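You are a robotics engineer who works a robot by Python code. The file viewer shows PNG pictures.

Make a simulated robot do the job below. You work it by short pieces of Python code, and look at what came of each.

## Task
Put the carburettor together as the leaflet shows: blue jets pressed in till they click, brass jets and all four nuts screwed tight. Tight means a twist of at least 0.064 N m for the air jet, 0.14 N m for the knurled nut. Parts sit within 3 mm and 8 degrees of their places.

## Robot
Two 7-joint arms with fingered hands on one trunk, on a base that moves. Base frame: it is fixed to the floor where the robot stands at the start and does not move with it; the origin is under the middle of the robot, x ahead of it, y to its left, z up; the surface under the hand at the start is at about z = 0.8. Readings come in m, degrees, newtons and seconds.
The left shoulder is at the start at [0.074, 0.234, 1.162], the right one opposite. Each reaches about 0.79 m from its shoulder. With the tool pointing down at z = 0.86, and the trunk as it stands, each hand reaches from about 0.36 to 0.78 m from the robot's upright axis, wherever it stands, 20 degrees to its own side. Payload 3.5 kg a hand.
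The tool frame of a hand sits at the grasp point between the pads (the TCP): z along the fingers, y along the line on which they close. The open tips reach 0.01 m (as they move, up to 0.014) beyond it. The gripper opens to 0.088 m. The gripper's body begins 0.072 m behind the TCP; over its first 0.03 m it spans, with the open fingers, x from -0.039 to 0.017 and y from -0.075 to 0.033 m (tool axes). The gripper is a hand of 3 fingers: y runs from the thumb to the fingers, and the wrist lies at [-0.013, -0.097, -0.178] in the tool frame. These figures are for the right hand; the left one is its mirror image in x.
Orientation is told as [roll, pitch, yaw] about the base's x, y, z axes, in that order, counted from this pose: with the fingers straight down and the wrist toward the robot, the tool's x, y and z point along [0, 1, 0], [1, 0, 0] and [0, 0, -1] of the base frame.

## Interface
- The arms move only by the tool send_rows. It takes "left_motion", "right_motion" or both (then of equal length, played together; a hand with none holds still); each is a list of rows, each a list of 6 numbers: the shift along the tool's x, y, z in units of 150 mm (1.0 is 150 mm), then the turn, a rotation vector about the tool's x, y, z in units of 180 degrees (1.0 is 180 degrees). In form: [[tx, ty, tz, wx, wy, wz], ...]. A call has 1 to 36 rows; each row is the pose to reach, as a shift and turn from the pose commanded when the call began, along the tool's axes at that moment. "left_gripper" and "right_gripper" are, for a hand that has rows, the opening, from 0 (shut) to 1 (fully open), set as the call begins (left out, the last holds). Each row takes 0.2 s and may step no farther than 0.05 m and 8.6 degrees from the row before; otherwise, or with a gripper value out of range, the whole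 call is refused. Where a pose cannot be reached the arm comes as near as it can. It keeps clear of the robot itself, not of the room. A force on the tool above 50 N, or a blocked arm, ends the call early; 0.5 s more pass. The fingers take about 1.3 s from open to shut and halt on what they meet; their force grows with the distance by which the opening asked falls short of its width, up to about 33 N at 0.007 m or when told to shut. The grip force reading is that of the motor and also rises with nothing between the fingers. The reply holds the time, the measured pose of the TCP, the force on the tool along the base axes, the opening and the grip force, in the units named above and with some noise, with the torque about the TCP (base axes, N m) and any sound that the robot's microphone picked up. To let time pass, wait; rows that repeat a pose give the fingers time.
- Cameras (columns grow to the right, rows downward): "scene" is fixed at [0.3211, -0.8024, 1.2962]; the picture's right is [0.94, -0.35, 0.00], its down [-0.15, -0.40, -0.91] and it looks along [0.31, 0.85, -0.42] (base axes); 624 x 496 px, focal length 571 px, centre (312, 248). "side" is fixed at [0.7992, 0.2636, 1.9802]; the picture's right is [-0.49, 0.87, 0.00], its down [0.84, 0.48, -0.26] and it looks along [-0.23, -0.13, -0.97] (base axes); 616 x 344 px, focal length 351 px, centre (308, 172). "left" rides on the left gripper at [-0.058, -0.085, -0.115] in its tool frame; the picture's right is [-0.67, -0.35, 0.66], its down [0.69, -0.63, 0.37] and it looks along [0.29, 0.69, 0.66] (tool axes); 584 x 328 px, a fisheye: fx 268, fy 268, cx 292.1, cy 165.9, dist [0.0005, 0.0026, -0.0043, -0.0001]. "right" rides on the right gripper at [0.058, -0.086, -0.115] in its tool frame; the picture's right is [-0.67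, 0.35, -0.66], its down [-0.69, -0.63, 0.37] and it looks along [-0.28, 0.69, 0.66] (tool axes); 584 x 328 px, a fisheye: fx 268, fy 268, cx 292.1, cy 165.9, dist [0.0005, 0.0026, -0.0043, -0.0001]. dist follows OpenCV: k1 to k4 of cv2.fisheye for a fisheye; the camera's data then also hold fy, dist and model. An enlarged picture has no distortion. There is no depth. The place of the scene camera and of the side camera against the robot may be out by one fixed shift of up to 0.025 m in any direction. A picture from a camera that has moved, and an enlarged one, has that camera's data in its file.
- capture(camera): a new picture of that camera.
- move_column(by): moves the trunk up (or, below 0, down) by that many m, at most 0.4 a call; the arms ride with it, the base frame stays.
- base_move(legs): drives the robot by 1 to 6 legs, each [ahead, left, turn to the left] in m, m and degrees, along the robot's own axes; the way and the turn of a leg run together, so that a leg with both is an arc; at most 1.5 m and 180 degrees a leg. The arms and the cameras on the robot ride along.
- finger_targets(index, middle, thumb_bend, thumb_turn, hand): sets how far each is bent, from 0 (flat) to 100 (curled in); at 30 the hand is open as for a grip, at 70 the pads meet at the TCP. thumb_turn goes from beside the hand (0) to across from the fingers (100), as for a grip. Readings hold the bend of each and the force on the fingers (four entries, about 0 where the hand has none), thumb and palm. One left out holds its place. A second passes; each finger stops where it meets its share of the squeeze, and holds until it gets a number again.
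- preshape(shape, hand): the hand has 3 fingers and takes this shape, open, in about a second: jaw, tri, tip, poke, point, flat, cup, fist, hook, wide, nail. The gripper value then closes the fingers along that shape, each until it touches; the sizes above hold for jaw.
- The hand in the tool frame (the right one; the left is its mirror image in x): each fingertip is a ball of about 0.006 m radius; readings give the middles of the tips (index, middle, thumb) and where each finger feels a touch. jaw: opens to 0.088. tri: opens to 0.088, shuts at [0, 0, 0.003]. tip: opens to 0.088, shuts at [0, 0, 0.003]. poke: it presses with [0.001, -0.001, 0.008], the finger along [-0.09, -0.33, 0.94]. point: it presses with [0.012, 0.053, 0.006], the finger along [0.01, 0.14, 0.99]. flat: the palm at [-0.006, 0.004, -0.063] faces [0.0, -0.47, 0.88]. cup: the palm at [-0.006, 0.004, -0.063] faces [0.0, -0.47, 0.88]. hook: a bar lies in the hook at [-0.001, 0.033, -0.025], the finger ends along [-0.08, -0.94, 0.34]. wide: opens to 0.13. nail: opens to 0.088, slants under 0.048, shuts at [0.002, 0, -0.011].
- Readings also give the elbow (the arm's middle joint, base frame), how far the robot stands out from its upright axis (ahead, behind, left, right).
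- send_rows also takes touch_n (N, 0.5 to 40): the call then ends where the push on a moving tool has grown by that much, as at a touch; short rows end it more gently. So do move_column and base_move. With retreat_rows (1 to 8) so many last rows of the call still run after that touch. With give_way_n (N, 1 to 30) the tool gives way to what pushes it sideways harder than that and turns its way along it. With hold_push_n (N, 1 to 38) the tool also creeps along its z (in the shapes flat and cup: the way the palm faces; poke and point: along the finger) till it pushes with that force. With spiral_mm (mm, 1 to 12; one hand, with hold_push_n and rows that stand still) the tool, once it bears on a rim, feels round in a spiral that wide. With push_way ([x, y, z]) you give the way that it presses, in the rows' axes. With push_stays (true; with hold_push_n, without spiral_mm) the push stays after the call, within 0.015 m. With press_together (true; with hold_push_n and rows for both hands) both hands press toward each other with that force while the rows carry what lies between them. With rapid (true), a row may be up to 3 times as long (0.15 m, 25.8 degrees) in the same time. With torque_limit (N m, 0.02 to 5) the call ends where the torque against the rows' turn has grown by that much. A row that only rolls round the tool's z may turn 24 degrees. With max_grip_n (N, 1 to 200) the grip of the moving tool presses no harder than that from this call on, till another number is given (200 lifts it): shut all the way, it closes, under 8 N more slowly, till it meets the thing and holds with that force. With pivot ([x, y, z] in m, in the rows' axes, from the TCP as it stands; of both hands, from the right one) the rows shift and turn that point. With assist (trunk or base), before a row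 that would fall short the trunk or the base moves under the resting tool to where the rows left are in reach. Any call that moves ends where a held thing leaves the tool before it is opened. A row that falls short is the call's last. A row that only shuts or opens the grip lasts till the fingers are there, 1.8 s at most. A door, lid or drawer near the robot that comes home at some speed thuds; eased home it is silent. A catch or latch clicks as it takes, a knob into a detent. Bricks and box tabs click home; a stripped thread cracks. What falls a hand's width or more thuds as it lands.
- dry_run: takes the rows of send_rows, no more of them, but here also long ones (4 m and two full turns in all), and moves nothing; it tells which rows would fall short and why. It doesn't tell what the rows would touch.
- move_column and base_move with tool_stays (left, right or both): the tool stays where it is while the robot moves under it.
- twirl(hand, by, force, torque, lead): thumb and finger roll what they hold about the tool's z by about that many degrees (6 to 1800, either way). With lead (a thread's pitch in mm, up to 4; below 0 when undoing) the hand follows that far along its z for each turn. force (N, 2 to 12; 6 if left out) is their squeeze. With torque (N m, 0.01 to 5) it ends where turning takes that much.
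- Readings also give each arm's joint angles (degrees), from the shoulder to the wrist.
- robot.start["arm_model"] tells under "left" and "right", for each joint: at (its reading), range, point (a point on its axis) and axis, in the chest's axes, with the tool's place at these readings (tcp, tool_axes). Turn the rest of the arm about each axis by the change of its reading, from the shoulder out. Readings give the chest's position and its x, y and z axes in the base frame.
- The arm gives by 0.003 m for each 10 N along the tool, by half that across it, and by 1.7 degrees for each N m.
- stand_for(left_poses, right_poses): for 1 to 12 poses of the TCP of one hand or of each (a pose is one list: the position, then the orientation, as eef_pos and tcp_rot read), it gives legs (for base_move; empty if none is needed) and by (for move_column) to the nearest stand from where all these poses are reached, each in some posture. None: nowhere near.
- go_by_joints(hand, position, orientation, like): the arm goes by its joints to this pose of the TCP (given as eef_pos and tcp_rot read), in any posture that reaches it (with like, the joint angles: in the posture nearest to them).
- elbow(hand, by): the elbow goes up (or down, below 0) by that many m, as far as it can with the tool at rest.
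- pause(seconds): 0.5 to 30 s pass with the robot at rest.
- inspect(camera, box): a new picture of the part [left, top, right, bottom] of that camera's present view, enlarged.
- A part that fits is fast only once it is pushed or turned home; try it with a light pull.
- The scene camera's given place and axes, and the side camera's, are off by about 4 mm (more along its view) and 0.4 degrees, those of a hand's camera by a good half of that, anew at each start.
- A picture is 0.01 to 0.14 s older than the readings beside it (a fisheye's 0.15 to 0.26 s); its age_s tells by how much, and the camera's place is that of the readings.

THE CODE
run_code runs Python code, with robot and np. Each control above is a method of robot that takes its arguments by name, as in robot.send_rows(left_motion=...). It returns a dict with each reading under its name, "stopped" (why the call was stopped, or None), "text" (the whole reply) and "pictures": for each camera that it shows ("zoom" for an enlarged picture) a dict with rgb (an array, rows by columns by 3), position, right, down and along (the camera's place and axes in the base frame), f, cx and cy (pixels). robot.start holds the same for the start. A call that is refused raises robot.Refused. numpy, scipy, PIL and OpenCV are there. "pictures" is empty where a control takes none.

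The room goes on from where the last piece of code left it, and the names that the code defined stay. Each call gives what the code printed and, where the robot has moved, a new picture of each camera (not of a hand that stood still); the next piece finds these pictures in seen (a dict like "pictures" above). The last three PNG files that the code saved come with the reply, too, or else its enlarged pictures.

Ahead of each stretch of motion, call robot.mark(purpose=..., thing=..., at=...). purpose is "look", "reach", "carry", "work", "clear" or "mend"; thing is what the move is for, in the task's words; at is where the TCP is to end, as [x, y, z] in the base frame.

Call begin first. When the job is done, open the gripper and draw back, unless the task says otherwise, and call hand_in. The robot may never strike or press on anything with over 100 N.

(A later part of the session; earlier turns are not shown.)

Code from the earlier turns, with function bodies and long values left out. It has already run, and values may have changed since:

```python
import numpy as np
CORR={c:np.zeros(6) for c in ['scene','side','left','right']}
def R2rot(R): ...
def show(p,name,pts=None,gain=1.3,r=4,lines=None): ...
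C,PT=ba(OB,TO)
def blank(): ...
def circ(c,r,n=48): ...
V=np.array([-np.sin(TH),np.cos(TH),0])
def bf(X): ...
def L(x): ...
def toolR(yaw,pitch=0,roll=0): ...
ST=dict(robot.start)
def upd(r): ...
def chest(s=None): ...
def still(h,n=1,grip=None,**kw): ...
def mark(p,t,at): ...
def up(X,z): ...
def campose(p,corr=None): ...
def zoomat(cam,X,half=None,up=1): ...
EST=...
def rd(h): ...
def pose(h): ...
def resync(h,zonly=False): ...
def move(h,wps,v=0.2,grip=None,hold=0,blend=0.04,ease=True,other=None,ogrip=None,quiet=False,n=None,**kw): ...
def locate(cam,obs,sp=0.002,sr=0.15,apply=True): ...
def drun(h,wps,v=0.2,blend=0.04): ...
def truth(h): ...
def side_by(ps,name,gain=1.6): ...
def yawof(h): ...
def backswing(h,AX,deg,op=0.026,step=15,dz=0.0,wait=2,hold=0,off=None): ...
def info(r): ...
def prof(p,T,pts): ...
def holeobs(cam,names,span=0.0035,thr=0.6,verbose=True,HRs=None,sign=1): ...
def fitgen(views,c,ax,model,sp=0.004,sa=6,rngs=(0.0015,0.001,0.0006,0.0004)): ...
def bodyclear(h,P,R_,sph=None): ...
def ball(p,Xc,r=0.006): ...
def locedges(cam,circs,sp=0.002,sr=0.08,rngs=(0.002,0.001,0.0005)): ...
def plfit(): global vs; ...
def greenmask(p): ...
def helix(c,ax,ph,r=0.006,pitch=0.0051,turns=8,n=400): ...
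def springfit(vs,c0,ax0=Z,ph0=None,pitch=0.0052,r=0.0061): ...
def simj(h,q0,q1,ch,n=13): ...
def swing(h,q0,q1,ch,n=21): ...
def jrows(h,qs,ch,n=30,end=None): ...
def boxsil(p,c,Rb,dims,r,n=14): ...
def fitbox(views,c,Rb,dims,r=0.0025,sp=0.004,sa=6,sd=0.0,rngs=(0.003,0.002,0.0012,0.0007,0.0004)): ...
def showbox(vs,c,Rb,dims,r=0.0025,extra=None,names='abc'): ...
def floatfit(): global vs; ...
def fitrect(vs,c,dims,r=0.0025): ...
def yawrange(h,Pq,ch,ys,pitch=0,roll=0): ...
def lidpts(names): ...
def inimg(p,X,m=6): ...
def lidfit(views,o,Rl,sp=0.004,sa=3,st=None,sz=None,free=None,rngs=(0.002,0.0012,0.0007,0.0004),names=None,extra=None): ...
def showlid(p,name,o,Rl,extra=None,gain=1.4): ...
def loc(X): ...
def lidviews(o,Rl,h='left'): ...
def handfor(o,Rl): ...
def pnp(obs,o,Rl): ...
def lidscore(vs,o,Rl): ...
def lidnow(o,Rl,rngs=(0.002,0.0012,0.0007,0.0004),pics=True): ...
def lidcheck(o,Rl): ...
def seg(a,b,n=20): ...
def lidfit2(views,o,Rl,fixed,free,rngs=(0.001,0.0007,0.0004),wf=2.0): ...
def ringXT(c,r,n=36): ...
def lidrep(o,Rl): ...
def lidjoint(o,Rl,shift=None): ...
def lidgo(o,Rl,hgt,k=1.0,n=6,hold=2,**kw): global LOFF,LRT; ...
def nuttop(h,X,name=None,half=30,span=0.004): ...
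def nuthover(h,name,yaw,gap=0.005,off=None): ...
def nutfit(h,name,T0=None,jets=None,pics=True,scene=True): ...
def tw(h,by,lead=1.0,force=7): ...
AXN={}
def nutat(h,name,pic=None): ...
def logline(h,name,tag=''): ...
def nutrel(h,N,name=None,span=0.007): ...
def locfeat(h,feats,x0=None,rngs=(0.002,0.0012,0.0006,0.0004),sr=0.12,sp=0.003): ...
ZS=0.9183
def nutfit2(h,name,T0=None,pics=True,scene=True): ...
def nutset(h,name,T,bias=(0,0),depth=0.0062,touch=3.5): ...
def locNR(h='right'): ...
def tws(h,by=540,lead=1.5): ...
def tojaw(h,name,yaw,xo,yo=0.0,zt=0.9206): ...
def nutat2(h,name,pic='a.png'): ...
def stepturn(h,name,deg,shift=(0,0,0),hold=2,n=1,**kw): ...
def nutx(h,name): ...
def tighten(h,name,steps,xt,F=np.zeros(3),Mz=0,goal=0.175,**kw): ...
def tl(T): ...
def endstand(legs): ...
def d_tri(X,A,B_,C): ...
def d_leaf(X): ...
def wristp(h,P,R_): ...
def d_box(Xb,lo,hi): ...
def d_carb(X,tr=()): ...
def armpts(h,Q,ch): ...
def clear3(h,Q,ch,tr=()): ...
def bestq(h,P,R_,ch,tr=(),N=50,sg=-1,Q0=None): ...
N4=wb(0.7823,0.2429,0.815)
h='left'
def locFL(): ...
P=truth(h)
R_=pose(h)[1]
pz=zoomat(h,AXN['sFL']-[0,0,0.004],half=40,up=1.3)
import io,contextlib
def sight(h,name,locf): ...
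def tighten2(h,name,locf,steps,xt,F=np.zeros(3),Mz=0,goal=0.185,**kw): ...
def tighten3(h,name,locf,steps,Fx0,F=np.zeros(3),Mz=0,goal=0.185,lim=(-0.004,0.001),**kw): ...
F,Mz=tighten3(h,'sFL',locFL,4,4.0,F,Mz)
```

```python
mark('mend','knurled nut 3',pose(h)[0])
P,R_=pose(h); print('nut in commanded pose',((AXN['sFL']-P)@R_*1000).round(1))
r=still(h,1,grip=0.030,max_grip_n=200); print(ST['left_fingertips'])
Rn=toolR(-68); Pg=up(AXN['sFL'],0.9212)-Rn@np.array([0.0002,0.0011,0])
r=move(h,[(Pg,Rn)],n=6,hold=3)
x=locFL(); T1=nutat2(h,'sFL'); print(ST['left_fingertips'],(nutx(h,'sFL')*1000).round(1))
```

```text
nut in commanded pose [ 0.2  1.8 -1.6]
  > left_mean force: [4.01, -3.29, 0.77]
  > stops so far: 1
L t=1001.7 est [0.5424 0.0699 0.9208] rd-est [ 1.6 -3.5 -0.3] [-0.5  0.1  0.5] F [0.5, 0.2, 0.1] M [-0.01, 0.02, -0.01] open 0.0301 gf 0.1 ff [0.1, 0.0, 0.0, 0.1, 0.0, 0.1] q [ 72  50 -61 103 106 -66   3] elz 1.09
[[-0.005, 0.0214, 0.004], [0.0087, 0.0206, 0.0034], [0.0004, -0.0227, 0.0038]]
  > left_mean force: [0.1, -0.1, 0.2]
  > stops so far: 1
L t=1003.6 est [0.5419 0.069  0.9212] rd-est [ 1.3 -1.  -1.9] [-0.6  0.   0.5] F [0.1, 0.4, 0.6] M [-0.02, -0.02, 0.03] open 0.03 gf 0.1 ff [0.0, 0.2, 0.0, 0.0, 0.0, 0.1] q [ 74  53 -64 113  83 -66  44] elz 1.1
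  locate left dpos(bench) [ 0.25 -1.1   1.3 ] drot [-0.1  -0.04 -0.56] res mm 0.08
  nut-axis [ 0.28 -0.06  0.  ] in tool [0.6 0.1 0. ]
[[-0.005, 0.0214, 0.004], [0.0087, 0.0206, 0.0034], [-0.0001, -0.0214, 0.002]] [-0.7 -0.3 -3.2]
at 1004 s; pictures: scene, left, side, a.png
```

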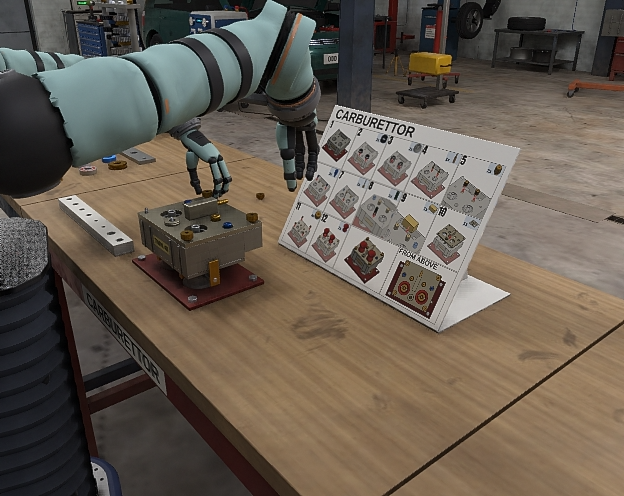

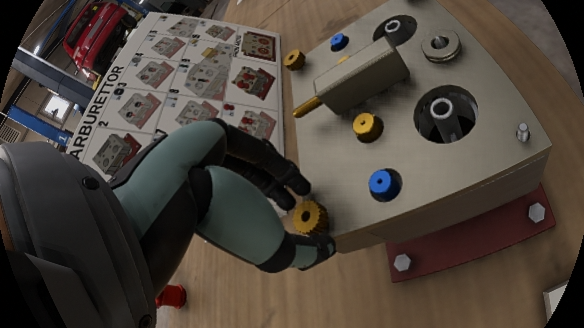

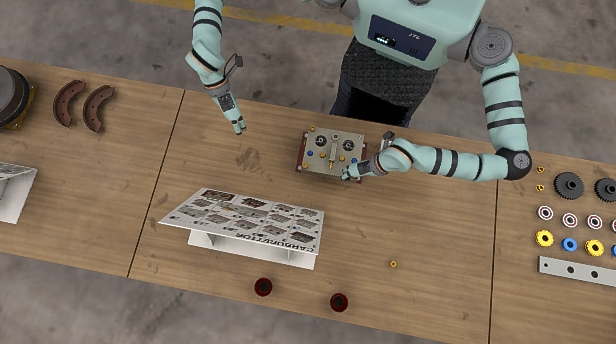

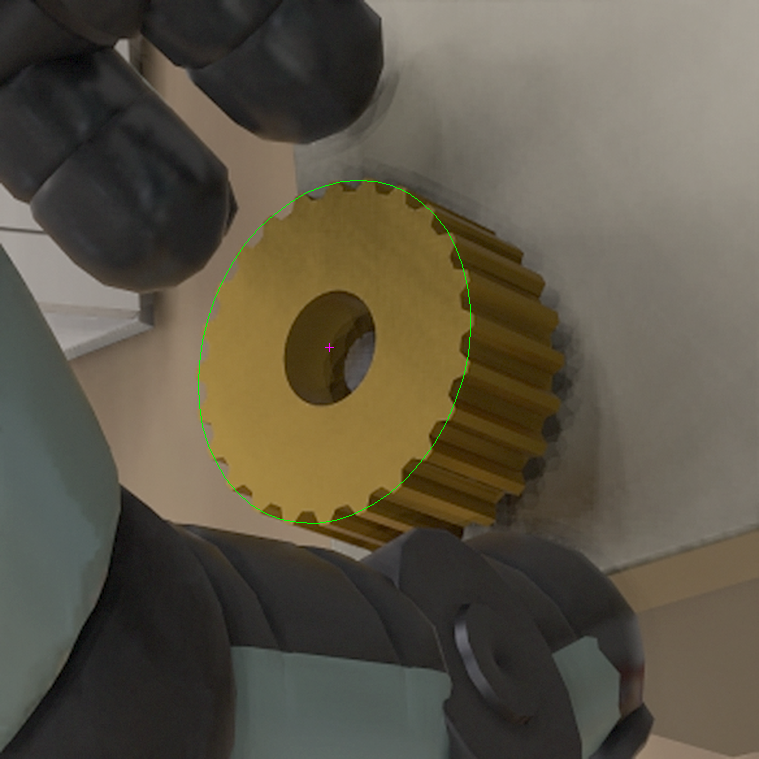

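```python
def truepose(h):
    v=(h,round(ST['time'],2)); x=CORR.get(v); P,R_=pose(h)
    if x is None: return P,R_
    p=zoomat(h,P,half=30,up=1.0); R1,t1=campose(p); C=dict(CORR); C[v]=np.zeros(6); R0,t0=campose(p,C)
    Q=R1@R0.T; return t1+Q@(P-t0),Q@R_
Pt,Rt=truepose(h); print(bf(Pt),bf(truth(h)),bf(rd(h)[0]),R2rot(Rt),ST['left_tcp_rot'],'nut in tool',((T1-Pt)@Rt*1000).round(1))
```

```text
[0.5422 0.0679 0.9225] [0.5422 0.0679 0.9225] [0.5433 0.068  0.9193] [ -0.043   -0.1021 -48.4085] [-0.4, -0.4, -48.5] nut in tool [0.6 0.2 0. ]
at 1004 s; pictures: 2765_zoom.png
```

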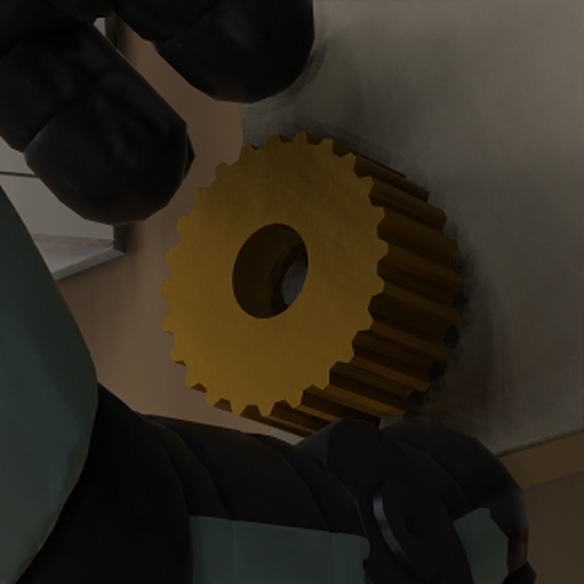

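```python
Pt,Rt=truepose(h); EST[h]=(Pt,Rt); CORR.pop((h,round(ST['time'],2)),None)
mark('work','knurled nut 3',Pt)
r=still(h,3,grip=0.0,max_grip_n=18); F,Mz=logline(h,'sFL','shut'); print((sight(h,'sFL',locFL)*1000).round(1))
def tighten3(h,name,locf,steps,Fx0,F=np.zeros(3),Mz=0,goal=0.185,lim=(-0.0012,0.0022),**kw):
    for i in range(steps):
        sh=np.clip([(F[0]-Fx0)*0.00008,F[1]*0.00012,F[2]*0.0003],-0.0005,0.0005)
        r=stepturn(h,name,3.5 if Mz<0.16 else 2.5,shift=sh,**(kw if i==0 else {})); F,Mz=logline(h,name)
        t=sight(h,name,locf); Mz=Mz-(-t[0]*F[1]+t[1]*F[0]); print('     by sight',(t*1000).round(1),'twist at the nut',round(Mz,3))
        if r['stopped'] or 'heard' in r or Mz>goal or abs(F[0])>4.5 or not lim[0]<t[0]<lim[1]: break
    return F,Mz
F,Mz=tighten3(h,'sFL',locFL,3,0.0,F,0,max_grip_n=24); blank()
```

```text
> left_mean force: [0.18, -0.66, 0.08]
  > left_touch: [[-0.0039, 0.0071, 0.0043], [0.0066, 0.0068, 0.0036], [0.0001, -0.0116, 0.0022]]
  > stops so far: 1
L t=1005.3 est [0.5422 0.0679 0.9225] rd-est [ 0.7 -0.2 -3.5] [-0.5  0.1 -0.1] F [0.0, -2.3, 0.2] M [-0.02, 0.0, 0.0] open 0.0112 gf 16.8 ff [10.1, 4.4, 0.1, 0.0, 10.9, 0.0] q [ 74  53 -64 113  83 -66  44] elz 1.1
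shut yaw -67.4 rdyaw -67.5 nut [-0.2 -0.5 -3.5] Ft [-0.3  0.6 -0.1] Mz 0.0 ff [10.1, 4.4, 10.9] tips [[-5.3, 9.3], [9.6, 9.5], [-1.5, -14.5]]
[ 0.8 -0.1 -0.2]
 yaw -70.9 rdyaw -71.1 nut [ 0.  -0.2 -2.6] Ft [-1.8  0.9  0.1] Mz 0.06 ff [15.9, 7.7, 21.1] tips [[-5.0, 9.6], [9.1, 9.0], [-1.7, -13.8]]
     by sight [0.9 0.1 0.5] twist at the nut 0.061
 yaw -74.4 rdyaw -74.6 nut [ 0.3 -0.1 -2.7] Ft [-1.6  2.1 -0.1] Mz 0.11 ff [16.4, 7.9, 20.8] tips [[-5.0, 9.6], [9.1, 9.0], [-1.7, -13.8]]
     by sight [ 1.  -0.2 -0. ] twist at the nut 0.112
 yaw -77.9 rdyaw -77.9 nut [ 0.3 -0.3 -2.7] Ft [-2.9  1.5 -0.2] Mz 0.09 ff [16.2, 7.2, 22.4] tips [[-5.0, 9.6], [8.6, 7.7], [-3.0, -13.3]]
     by sight [ 1.  -0.2  0.1] twist at the nut 0.091
at 1008 s; pictures: scene, left, side, z.png
```

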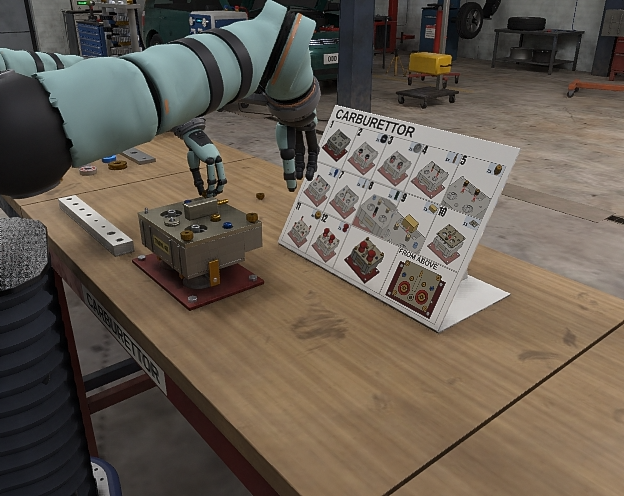

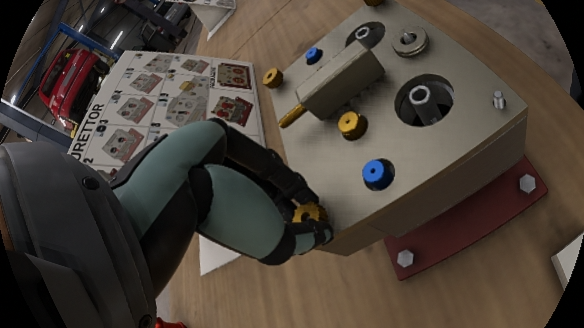

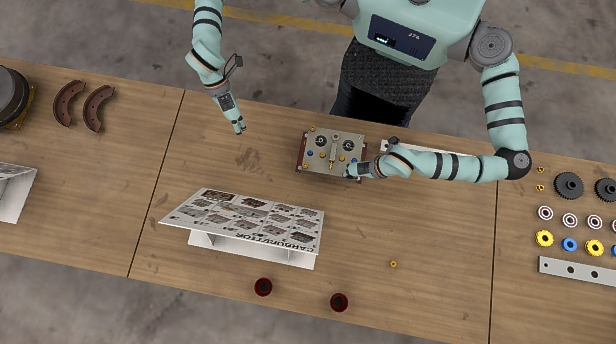

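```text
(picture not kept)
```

```python
def tighten4(h,name,locf,steps,xt,F=np.zeros(3),Mz=0,goal=0.18,**kw):
    t=sight(h,name,locf)
    for i in range(steps):
        sh=np.clip([0.4*(t[0]-xt),F[1]*0.00012,F[2]*0.0003],-0.0004,0.0004)
        r=stepturn(h,name,3.5 if Mz<0.16 else 2.5,shift=sh,**(kw if i==0 else {})); F,Mz=logline(h,name)
        t=sight(h,name,locf); Mz=Mz-(-t[0]*F[1]+t[1]*F[0]); print('     by sight',(t*1000).round(1),'twist at the nut',round(Mz,3))
        if r['stopped'] or 'heard' in r or Mz>goal or abs(F[0])>6 or abs(t[0]-xt)>0.0014 or abs(ST[h+'_fingertips'][2][0])>0.0045: break
    return F,Mz
F,Mz=tighten4(h,'sFL',locFL,4,0.0005,F,Mz); blank()
```

```text
yaw -81.4 rdyaw -81.2 nut [-0.3  0.6 -2.2] Ft [-3.2  1.8 -0.5] Mz 0.14 ff [17.3, 7.4, 23.3] tips [[-4.6, 10.0], [10.3, 8.0], [-3.3, -12.8]]
     by sight [ 1.3 -0.   0. ] twist at the nut 0.142
 yaw -84.9 rdyaw -85.0 nut [ 4.8  0.4 -0.4] Ft [-8.1 -0.1 -0. ] Mz 0.07 ff [18.8, 11.6, 21.0] tips [[-4.6, 6.5], [11.4, 9.9], [-0.2, -13.1]]
     by sight [4.2 0.8 0.3] twist at the nut 0.076
at 1009 s; pictures: scene, left, side, z.png
```

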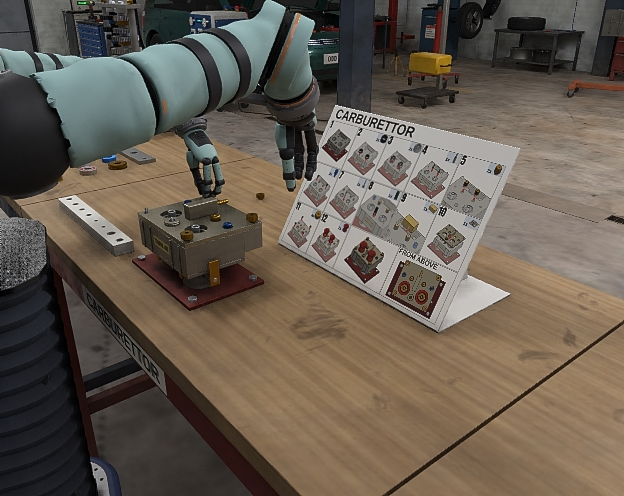

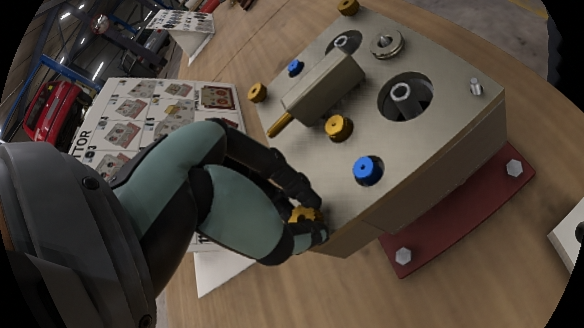

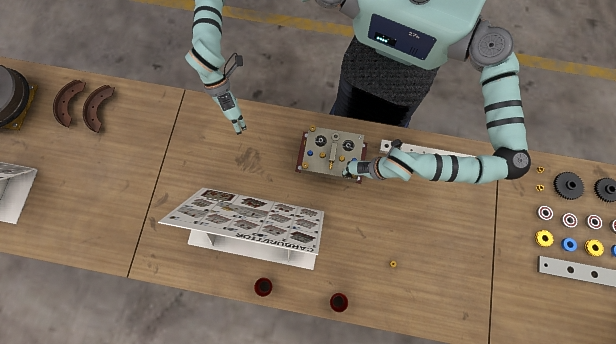

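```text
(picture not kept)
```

```python
mark('mend','knurled nut 3',pose(h)[0])
P,R_=pose(h); print('nut in commanded pose',((AXN['sFL']-P)@R_*1000).round(1))
r=still(h,1,grip=0.030,max_grip_n=200)
Rn=toolR(-68); Pg=up(AXN['sFL'],0.9218)-Rn@np.array([-0.0003,0.0005,0])
r=move(h,[(Pg,Rn)],n=5,hold=3)
x=locFL(); T1=nutat2(h,'sFL'); print(ST['left_fingertips'],(nutx(h,'sFL')*1000).round(1),(sight(h,'sFL',locFL)*1000).round(1))
```

```text
nut in commanded pose [ 0.1 -0.8  0.2]
  > left_mean force: [-2.62, -0.5, 0.23]
  > stops so far: 1
L t=1011.8 est [0.5425 0.0672 0.9227] rd-est [-5.   1.  -3.3] [-0.5  0.2 -0.1] F [-0.4, -0.4, -0.3] M [0.02, 0.0, 0.03] open 0.0325 gf 0.1 ff [0.1, 0.0, 0.0, 0.1, 0.0, 0.0] q [ 73  52 -63 108  98 -63  16] elz 1.1
  > left_mean force: [0.07, 0.04, 0.28]
  > stops so far: 1
L t=1013.5 est [0.5426 0.0686 0.9218] rd-est [ 0.8 -0.3 -1.9] [-0.5  0.2 -0.3] F [-0.3, 0.0, -0.1] M [0.04, 0.0, -0.02] open 0.0317 gf 0.1 ff [0.0, 0.0, 0.0, 0.0, 0.1, 0.0] q [ 74  53 -65 113  84 -66  43] elz 1.1
  locate left dpos(bench) [ 0.07  0.35 -0.44] drot [0.02 0.01 0.15] res mm 0.05
  nut-axis [ 0.22 -0.04  0.  ] in tool [-0.3  0.9 -1.1]
[[-0.0048, 0.021, 0.0028], [0.0088, 0.0202, 0.0031], [-0.0002, -0.0216, 0.0017]] [-0.9 -0.1 -2.6] [-0.5  0.8 -1.1]
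at 1014 s; pictures: scene, left, side, a.png
```

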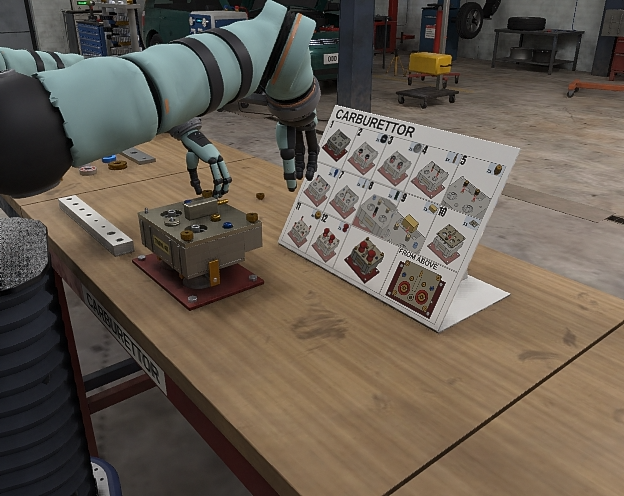

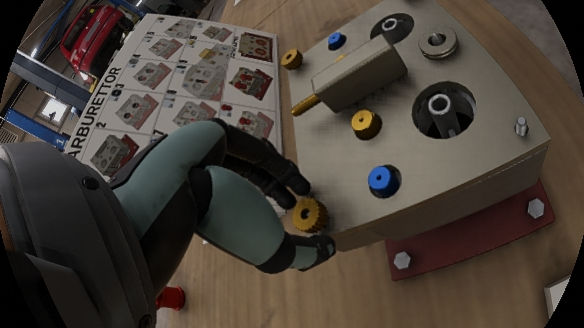

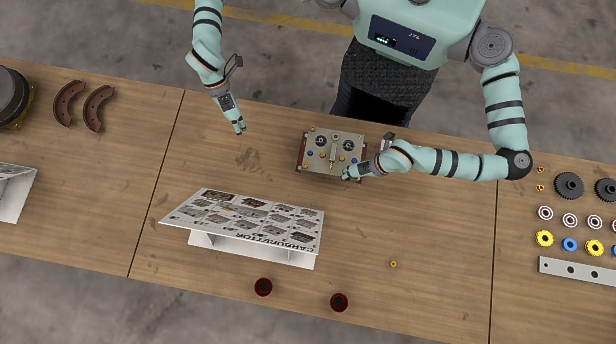

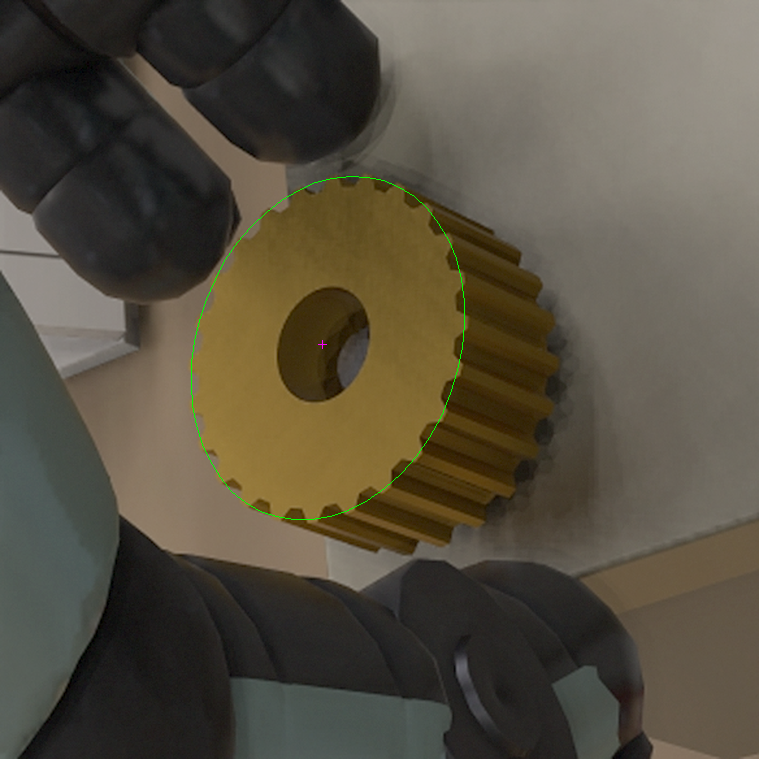

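```python
EST[h]=(truth(h),pose(h)[1]); CORR.pop((h,round(ST['time'],2)),None)
mark('work','knurled nut 3',pose(h)[0])
r=still(h,3,grip=0.0,max_grip_n=18); F,Mz=logline(h,'sFL','shut'); print((sight(h,'sFL',locFL)*1000).round(1))
F,Mz=tighten4(h,'sFL',locFL,5,-0.0004,F,0,max_grip_n=26); blank()
```

```text
> left_mean force: [-0.08, -0.16, 0.11]
  > left_touch: [[-0.0034, 0.0092, 0.0029], [0.0067, 0.0071, 0.003], [0.0008, -0.0104, 0.0022]]
  > stops so far: 1
L t=1015.3 est [0.5427 0.069  0.9214] rd-est [ 0.3 -0.9 -1.7] [-0.5  0.2 -0.3] F [-2.2, -1.4, -0.3] M [-0.04, 0.01, -0.02] open 0.0129 gf 12.5 ff [8.4, 3.5, 0.0, 0.1, 10.7, 0.1] q [ 74  53 -65 113  84 -65  43] elz 1.1
shut yaw -68.0 rdyaw -68.3 nut [-0.4 -0.1 -2.8] Ft [-0.2  0.1 -0.1] Mz -0.02 ff [8.4, 3.5, 10.7] tips [[-4.9, 12.1], [9.9, 9.3], [0.2, -13.9]]
[-0.2  0.9 -1.4]
 yaw -71.5 rdyaw -71.8 nut [-1.6  0.  -2.9] Ft [ 1.3 -0.4  0.3] Mz -0.01 ff [14.5, 5.0, 15.8] tips [[-4.9, 12.1], [8.5, 6.6], [3.8, -12.2]]
     by sight [-1.8  1.2 -1.2] twist at the nut -0.011
 yaw -75.0 rdyaw -75.3 nut [-2.2  1.1 -4.4] Ft [ 4.2 -0.5 -0. ] Mz 0.04 ff [19.0, 10.2, 23.2] tips [[-7.4, 12.1], [8.6, 4.6], [2.4, -10.2]]
     by sight [-1.5  1.6 -1.4] twist at the nut 0.034
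 yaw -78.5 rdyaw -78.8 nut [-2.2  1.2 -4.2] Ft [7.  1.  0.2] Mz 0.01 ff [20.7, 12.6, 23.7] tips [[-6.8, 11.7], [8.6, 4.6], [0.6, -11.8]]
     by sight [-2.2  1.5 -1.4] twist at the nut -0.003
at 1018 s; pictures: scene, left, side, z.png
```

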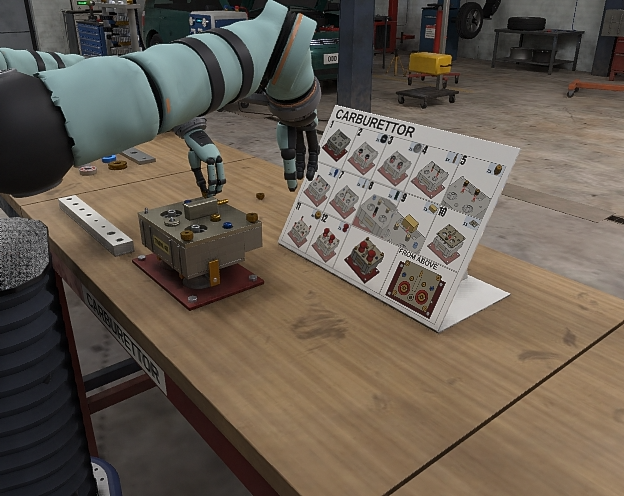

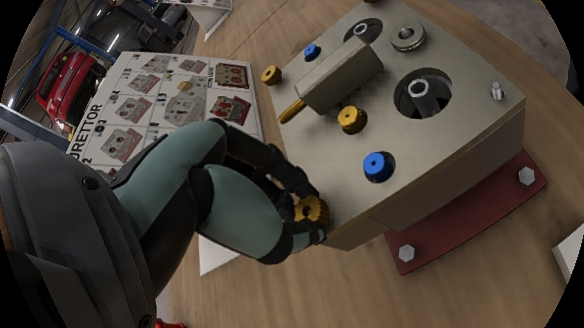

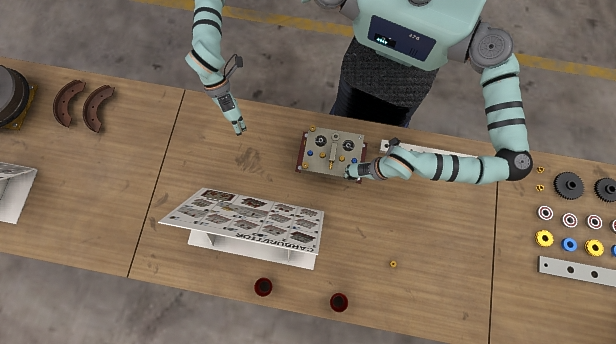

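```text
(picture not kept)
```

```python
ch=chest()
for nm in('sFL','sNL'):
    for yw in(105,90,75,60,45): print(nm,yw,bestq('right',up(PT[nm],0.92),toolR(yw),ch))
resync('right'); P,R_=pose('right'); print(bf(P),yawof('right'))
RnR=toolR(90); PgR=up(AXN['sFL'],0.945)-RnR@np.array([0.0008,0,0])
wr=[(up(P+(PgR-P)*0.7,1.0),toolR(72),0.08),(PgR,RnR)]; drun('right',wr)
PL_,RL_=pose('left'); RnL=toolR(-25); PgL=up(N4,0.850)-RnL@np.array([0,-0.001,0])
wl=[(PL_+[0,0,0.03],RL_,0.02),(up(PL_+(PgL-PL_)*0.5,0.945),toolR(-48),0.07),(PgL,RnL)]; drun('left',wl)
```

```text
sFL 105 sc32 [ 82  26 -61  72 134 -91 -36] lf136 tb127 cb21 mg30 el1.08
sFL 90 sc30 [ 98  35 -90  81 143 -57 -40] lf145 tb127 cb19 mg21 el1.17
sFL 75 sc31 [ 98  38 -90  89 126 -46 -19] lf154 tb127 cb20 mg38 el1.18
sFL 60 sc34 [ 111   38 -108   96  116  -26    1] lf160 tb127 cb23 mg39 el1.23
sFL 45 sc34 [100  40 -92 102  85 -44  44] lf150 tb127 cb22 mg42 el1.19
sNL 105 sc35 [101  45 -94 110 137 -50 -41] lf243 tb127 cb24 mg27 el1.20
sNL 90 sc37 [ 109   46 -104  116  127  -32  -28] lf252 tb127 cb25 mg28 el1.23
sNL 75 sc35 [  43   14  -28  120  102 -126   26] lf262 tb61 cb24 mg24 el0.91
sNL 60 sc29 [  37    6  -26  125   93 -136   40] lf254 tb55 cb23 mg19 el0.88
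sNL 45 sc24 [  34    1  -27  129   82 -142   52] lf245 tb60 cb22 mg15 el0.87
[ 0.488  -0.289   1.0483] 33.97305344086127
12 rows: every row is in reach
leaflet clearance 0.156 at [0.543 0.068 0.945] part 1 wrist-shoulder 0.41 0.482
12 rows: every row is in reach
leaflet clearance 0.107 at [0.637 0.137 0.944] part 2 wrist-shoulder 0.384 0.518
at 1018 s; pictures: scene, side
```

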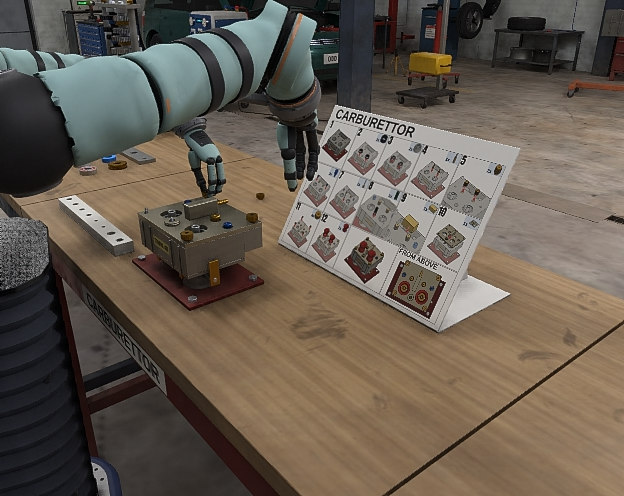

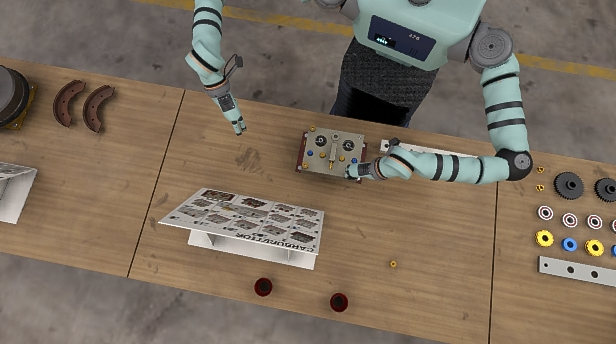

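```python
h='left'; mark('clear','knurled nut 3',PL_+[0,0,0.03])
r=still(h,1,grip=0.032,max_grip_n=200)
mark('reach','knurled nut 4',up(N4,0.8145))
r=move(h,wl,v=0.2)
r=upd(robot.preshape(shape='tip',hand=h)); E0=pose(h)
t=nutrel(h,N4,'a.png',span=0.007); print(bf(pose(h)[0]),bf(rd(h)[0]),bf(E0[0]))
P,R_=pose(h); Pg=N4-R_@np.array([0,-0.001,0.0005])
r=move(h,[(up(Pg,Pg[2]+0.018),R_,0.008),(Pg,R_)],n=7,grip=0.036,hold=3)
t=nutrel(h,N4,'a.png',span=0.004)
```

```text
> left_mean force: [0.92, 0.97, -0.42]
  > stops so far: 1
L t=1020.5 est [0.5421 0.0688 0.9213] rd-est [ 2.3  0.5 -1.1] [-0.2  0.3 -0.3] F [0.1, -0.9, 0.3] M [0.02, -0.02, -0.02] open 0.0335 gf 0.0 ff [0.0, 0.0, 0.0, 0.1, 0.1, 0.1] q [ 74  53 -64 109  93 -63  25] elz 1.1
  > stops so far: 1
L t=1023.4 est [0.7832 0.2425 0.85  ] rd-est [ 1.6 -0.4 -4.8] [-0.2 -0.1 -0.4] F [-0.2, 0.0, 0.2] M [-0.03, -0.01, 0.0] open 0.0328 gf 0.1 ff [0.1, 0.1, 0.0, 0.0, 0.0, 0.0] q [ 68  54 -63  68  80 -53  38] elz 1.08
  nut in tool [ 1.4 -3.4 30.9] k 0.9693 0.983 score 1.45
[0.7848 0.2402 0.8459] [0.7848 0.2419 0.8453] [0.7832 0.2425 0.85  ]
  > left_mean force: [-0.15, 0.31, 0.2]
  > stops so far: 1
L t=1027.4 est [0.7832 0.2425 0.8155] rd-est [-0.2  0.8  0.3] [-0.2 -0.1 -0.4] F [0.1, 0.1, -0.8] M [0.01, 0.03, 0.0] open 0.0359 gf 0.1 ff [0.0, 0.1, 0.0, 0.1, 0.1, 0.1] q [ 66  52 -63  66  77 -49  36] elz 1.06
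  nut in tool [-0.1 -1.9  1.3] k 1.0025 1.0171 score 1.47
at 1027 s; pictures: scene, left, side, a.png
```

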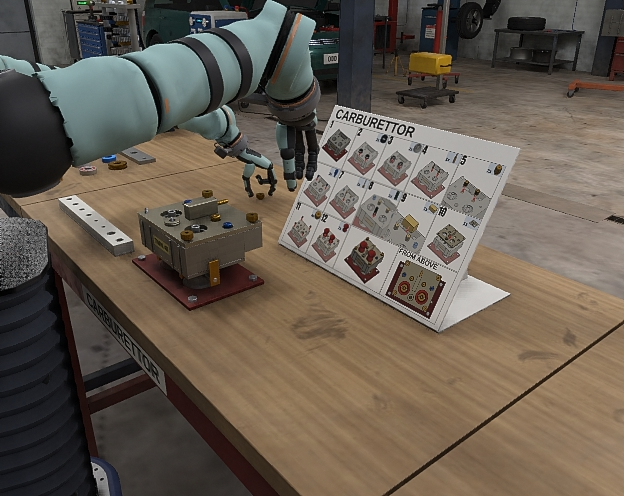

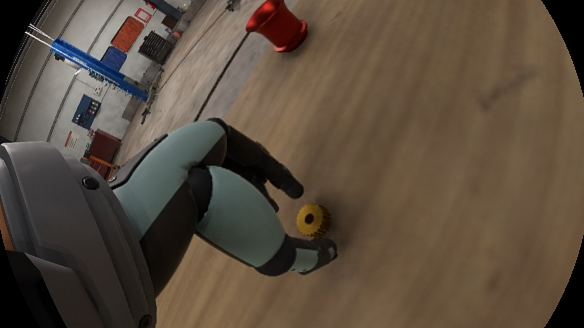

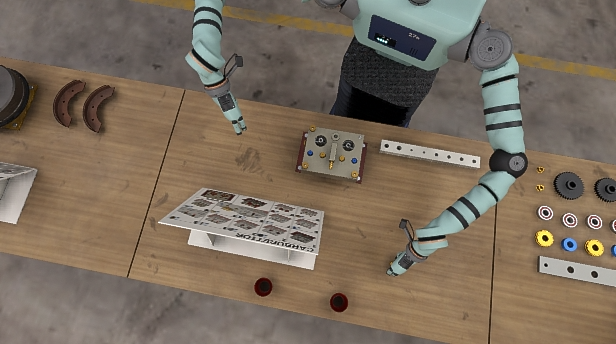

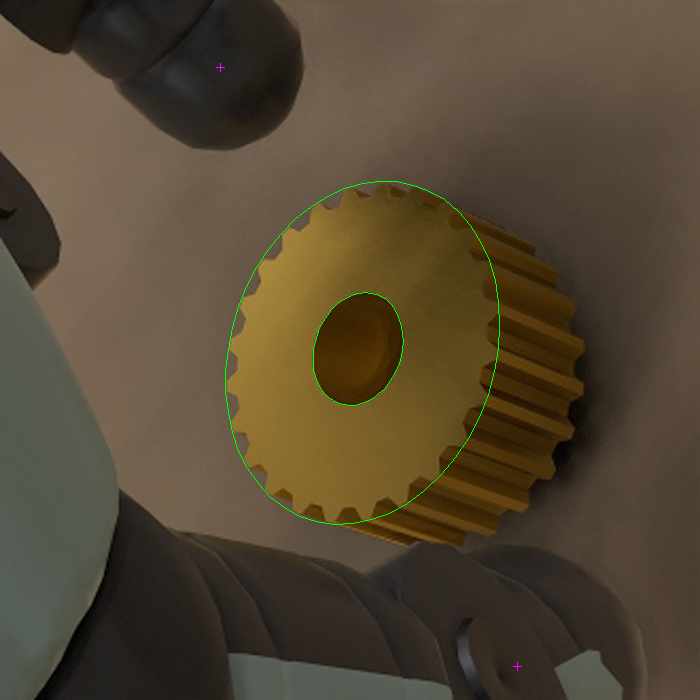

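```python
P,R_=pose(h); Pg=P+R_@((t-np.array([-0.0001,-0.001,-0.0018]))*0.9)
r=move(h,[(Pg,R_)],n=2,hold=1,quiet=True)
r=still(h,1,grip=0.0,max_grip_n=9); print(ST['left_fingertips'])
t=nutrel(h,N4,'a.png',span=0.004)
NOFF=np.array([0.0008,0.0004,-0.0004]); P,R_=pose(h); Ph,Rh=nuthover(h,'sNL',-118,0.005)
wps=[(P+[0,0,0.03],R_,0.02),(up(P+(Ph-P)*0.55,0.955)+V*0.02,toolR(-72),0.07),(Ph+[0,0,0.016],Rh,0.016),(Ph,Rh)]
drun(h,wps,v=0.18)
```

```text
> left_mean force: [-0.12, 0.15, -0.11]
  > left_touch: [[0.0003, 0.0094, 0.0029], -, [-0.0012, -0.0106, 0.002]]
  > stops so far: 1
L t=1030.0 est [0.7833 0.2425 0.8135] rd-est [-0.7  2.7 -1. ] [-0.2 -0.1 -0.4] F [0.5, -0.3, 0.3] M [-0.03, 0.03, 0.02] open 0.0179 gf 9.0 ff [6.8, 0.0, 0.1, 0.0, 6.7, 0.0] q [ 65  52 -63  66  77 -49  37] elz 1.06
[[-0.0012, 0.0124, 0.003], [0.0067, -0.0031, -0.0435], [0.0005, -0.0145, 0.0021]]
  nut in tool [-0.5 -1.5 -1.9] k 0.9913 1.0076 score 1.26
19 rows: every row is in reach
leaflet clearance 0.145 at [0.644 0.191 0.92 ] part 2 wrist-shoulder 0.34 0.528
at 1030 s; pictures: scene, left, side, a.png
```

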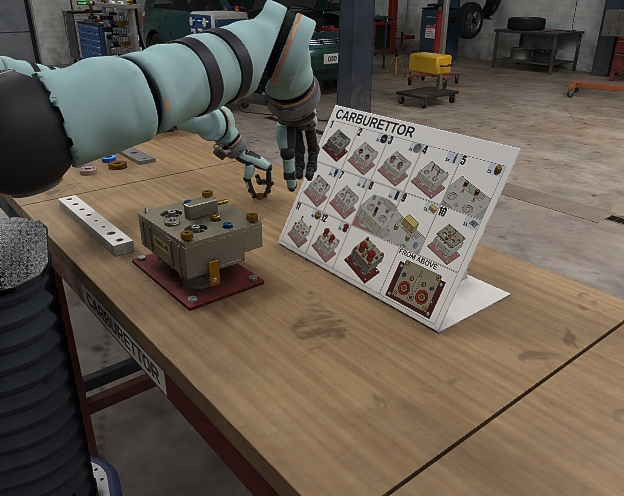

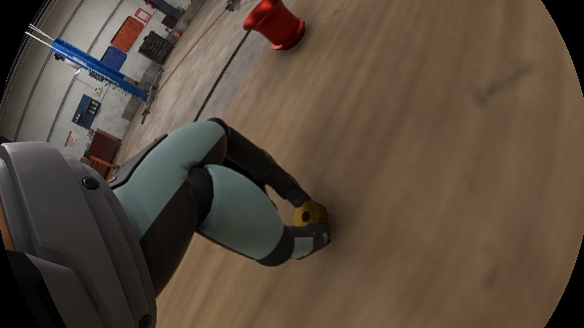

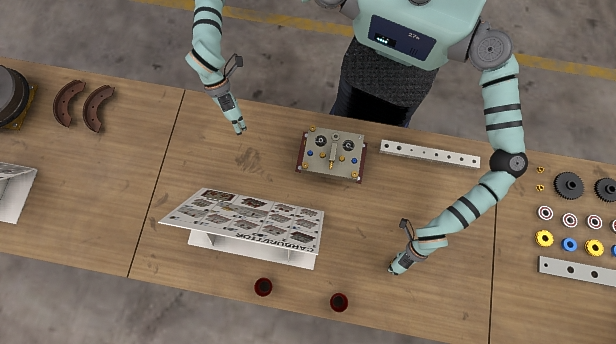

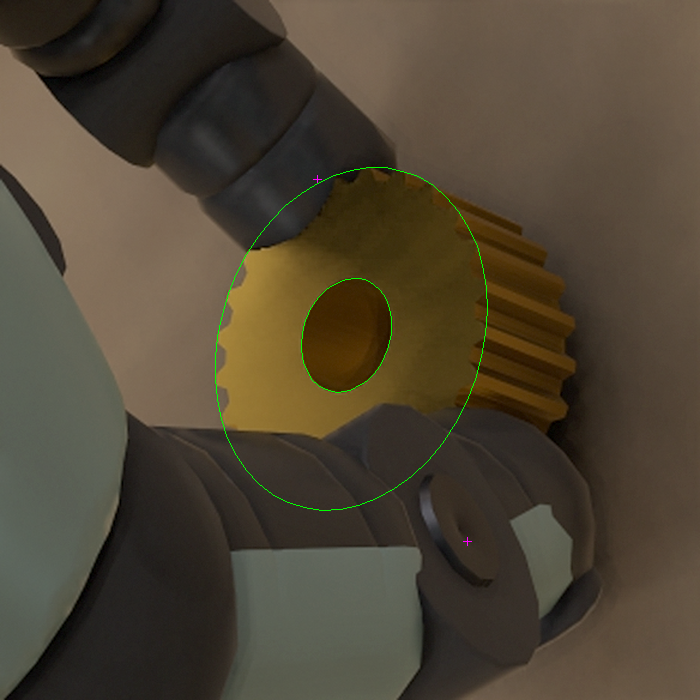

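```python
mark('carry','knurled nut 4',Ph)
r=move(h,wps,v=0.18,hold=4)
E0=pose(h); EST[h]=(rd(h)[0]+[0,0,0.0015],E0[1]); B=up(PT['sNL'],ZS)
pz=zoomat(h,B,half=110,up=1.7)
ls=[circ(B,0.002),circ(AXN['sNR'],0.0034),circ(AXN['sFL'],0.0034),circ(PT['bL'],0.00626),circ(PT['jL'],0.0071),circ(up(PT['boreL'],0.9146),0.0063),circ(up(PT['boreR'],0.9146),0.0063)]
show(pz,'a.png',np.array([B]),lines=ls,gain=1.4)
```

```text
> left_mean force: [-0.19, 0.27, -0.46]
  > left_touch: [[0.0, 0.0091, 0.0025], -, [-0.0012, -0.0102, 0.0017]]
  > stops so far: 1
L t=1034.8 est [0.4163 0.0689 0.9359] rd-est [-2.4  3.8  1.5] [-0.4  0.3 -0.2] F [0.1, -0.2, -0.3] M [-0.02, 0.03, 0.0] open 0.0165 gf 9.1 ff [6.7, 0.0, 0.0, 0.1, 6.8, 0.1] q [ 74  51 -62 121 114 -70  -3] elz 1.1
at 1035 s; pictures: scene, left, side, a.png
```

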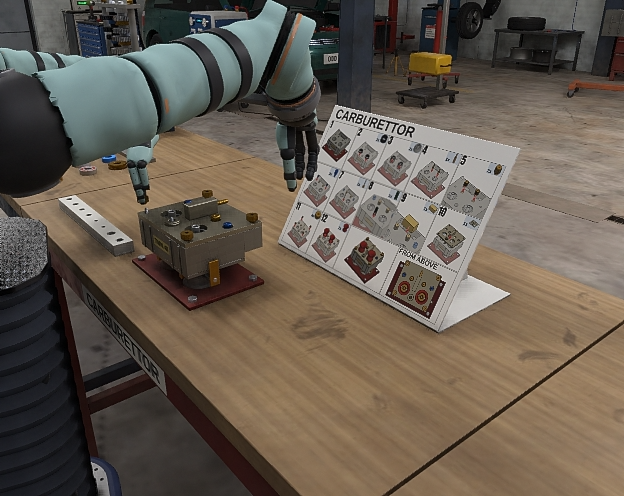

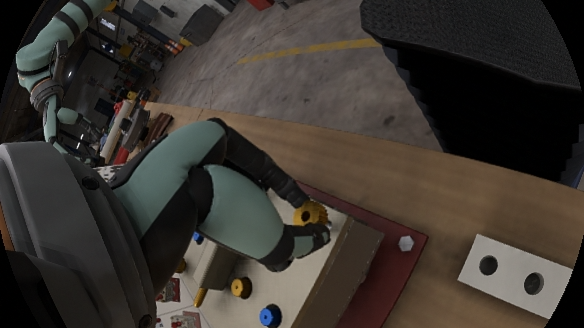

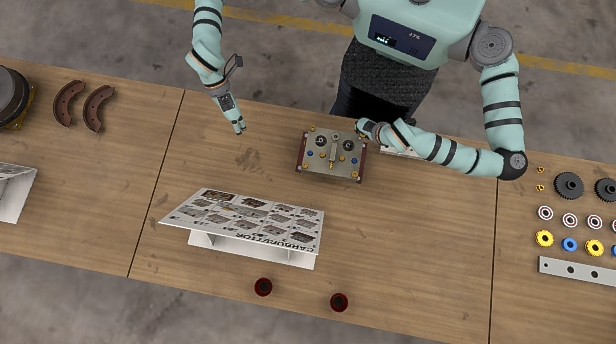

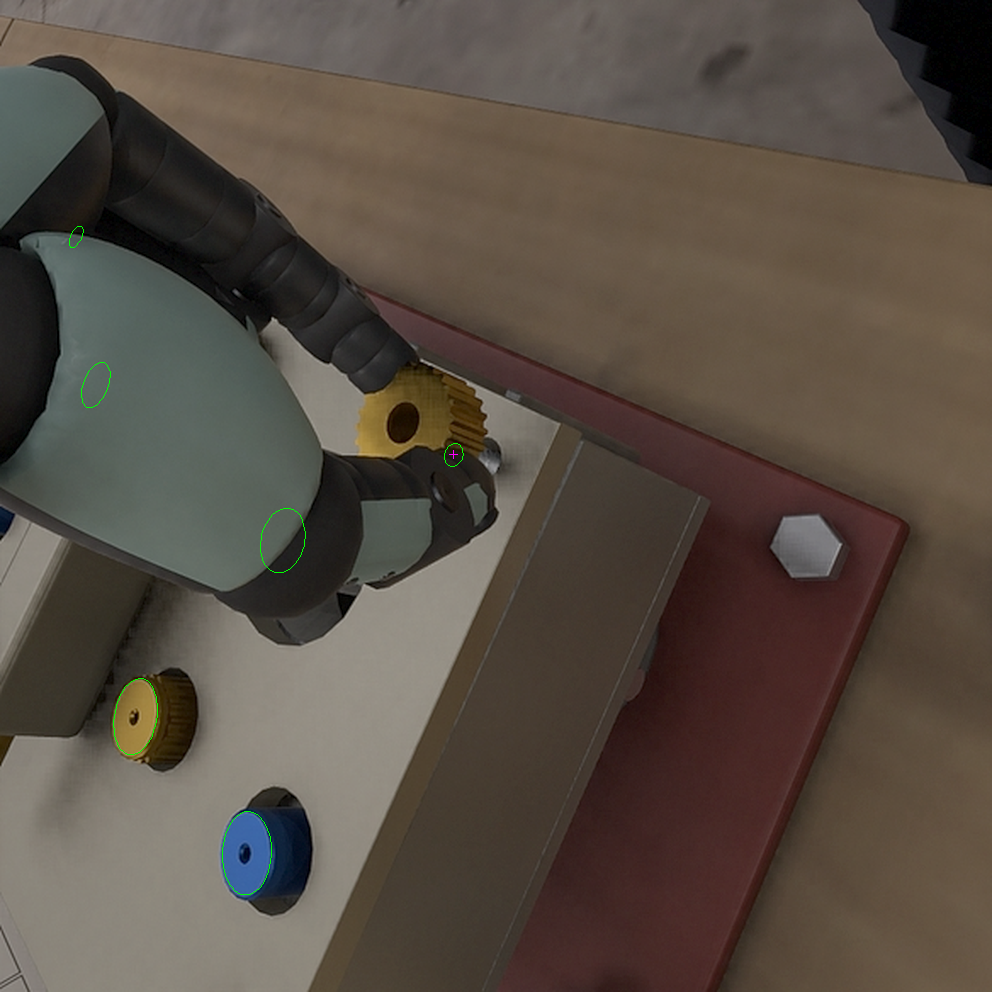

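```python
def locNL():
    o=holeobs('left',['jL','bL','bR'],span=0.005,verbose=False); print(list(o)); return locate('left',o,sr=0.1,sp=0.003)
x=locNL()
T=nutfit2(h,'sNL')
pz=zoomat(h,B-[0,0,0.01],half=50,up=1.5)
show(pz,'c.png',np.array([PT['cNL']]),lines=[seg(PT['cNL'],PT['cFL'],80),seg(PT['cNL'],PT['cNL']-[0,0,0.04]),circ(B-[0,0,0.009],0.003),circ(B-[0,0,0.002],0.003)],gain=1.5)
```

```text
['jL', 'bR']
  locate left dpos(bench) [-0.52  0.61  0.25] drot [ 0.05 -0.03  0.11] res mm 0.04
  hole r 3.36 dz 0.6 score 63.9 median 43.9 | top-stud [-2.99  4.56 20.65] bottom gap 7.7 in tool [0.7 0.3 0.2]
at 1035 s; pictures: a.png, b.png, c.png
```

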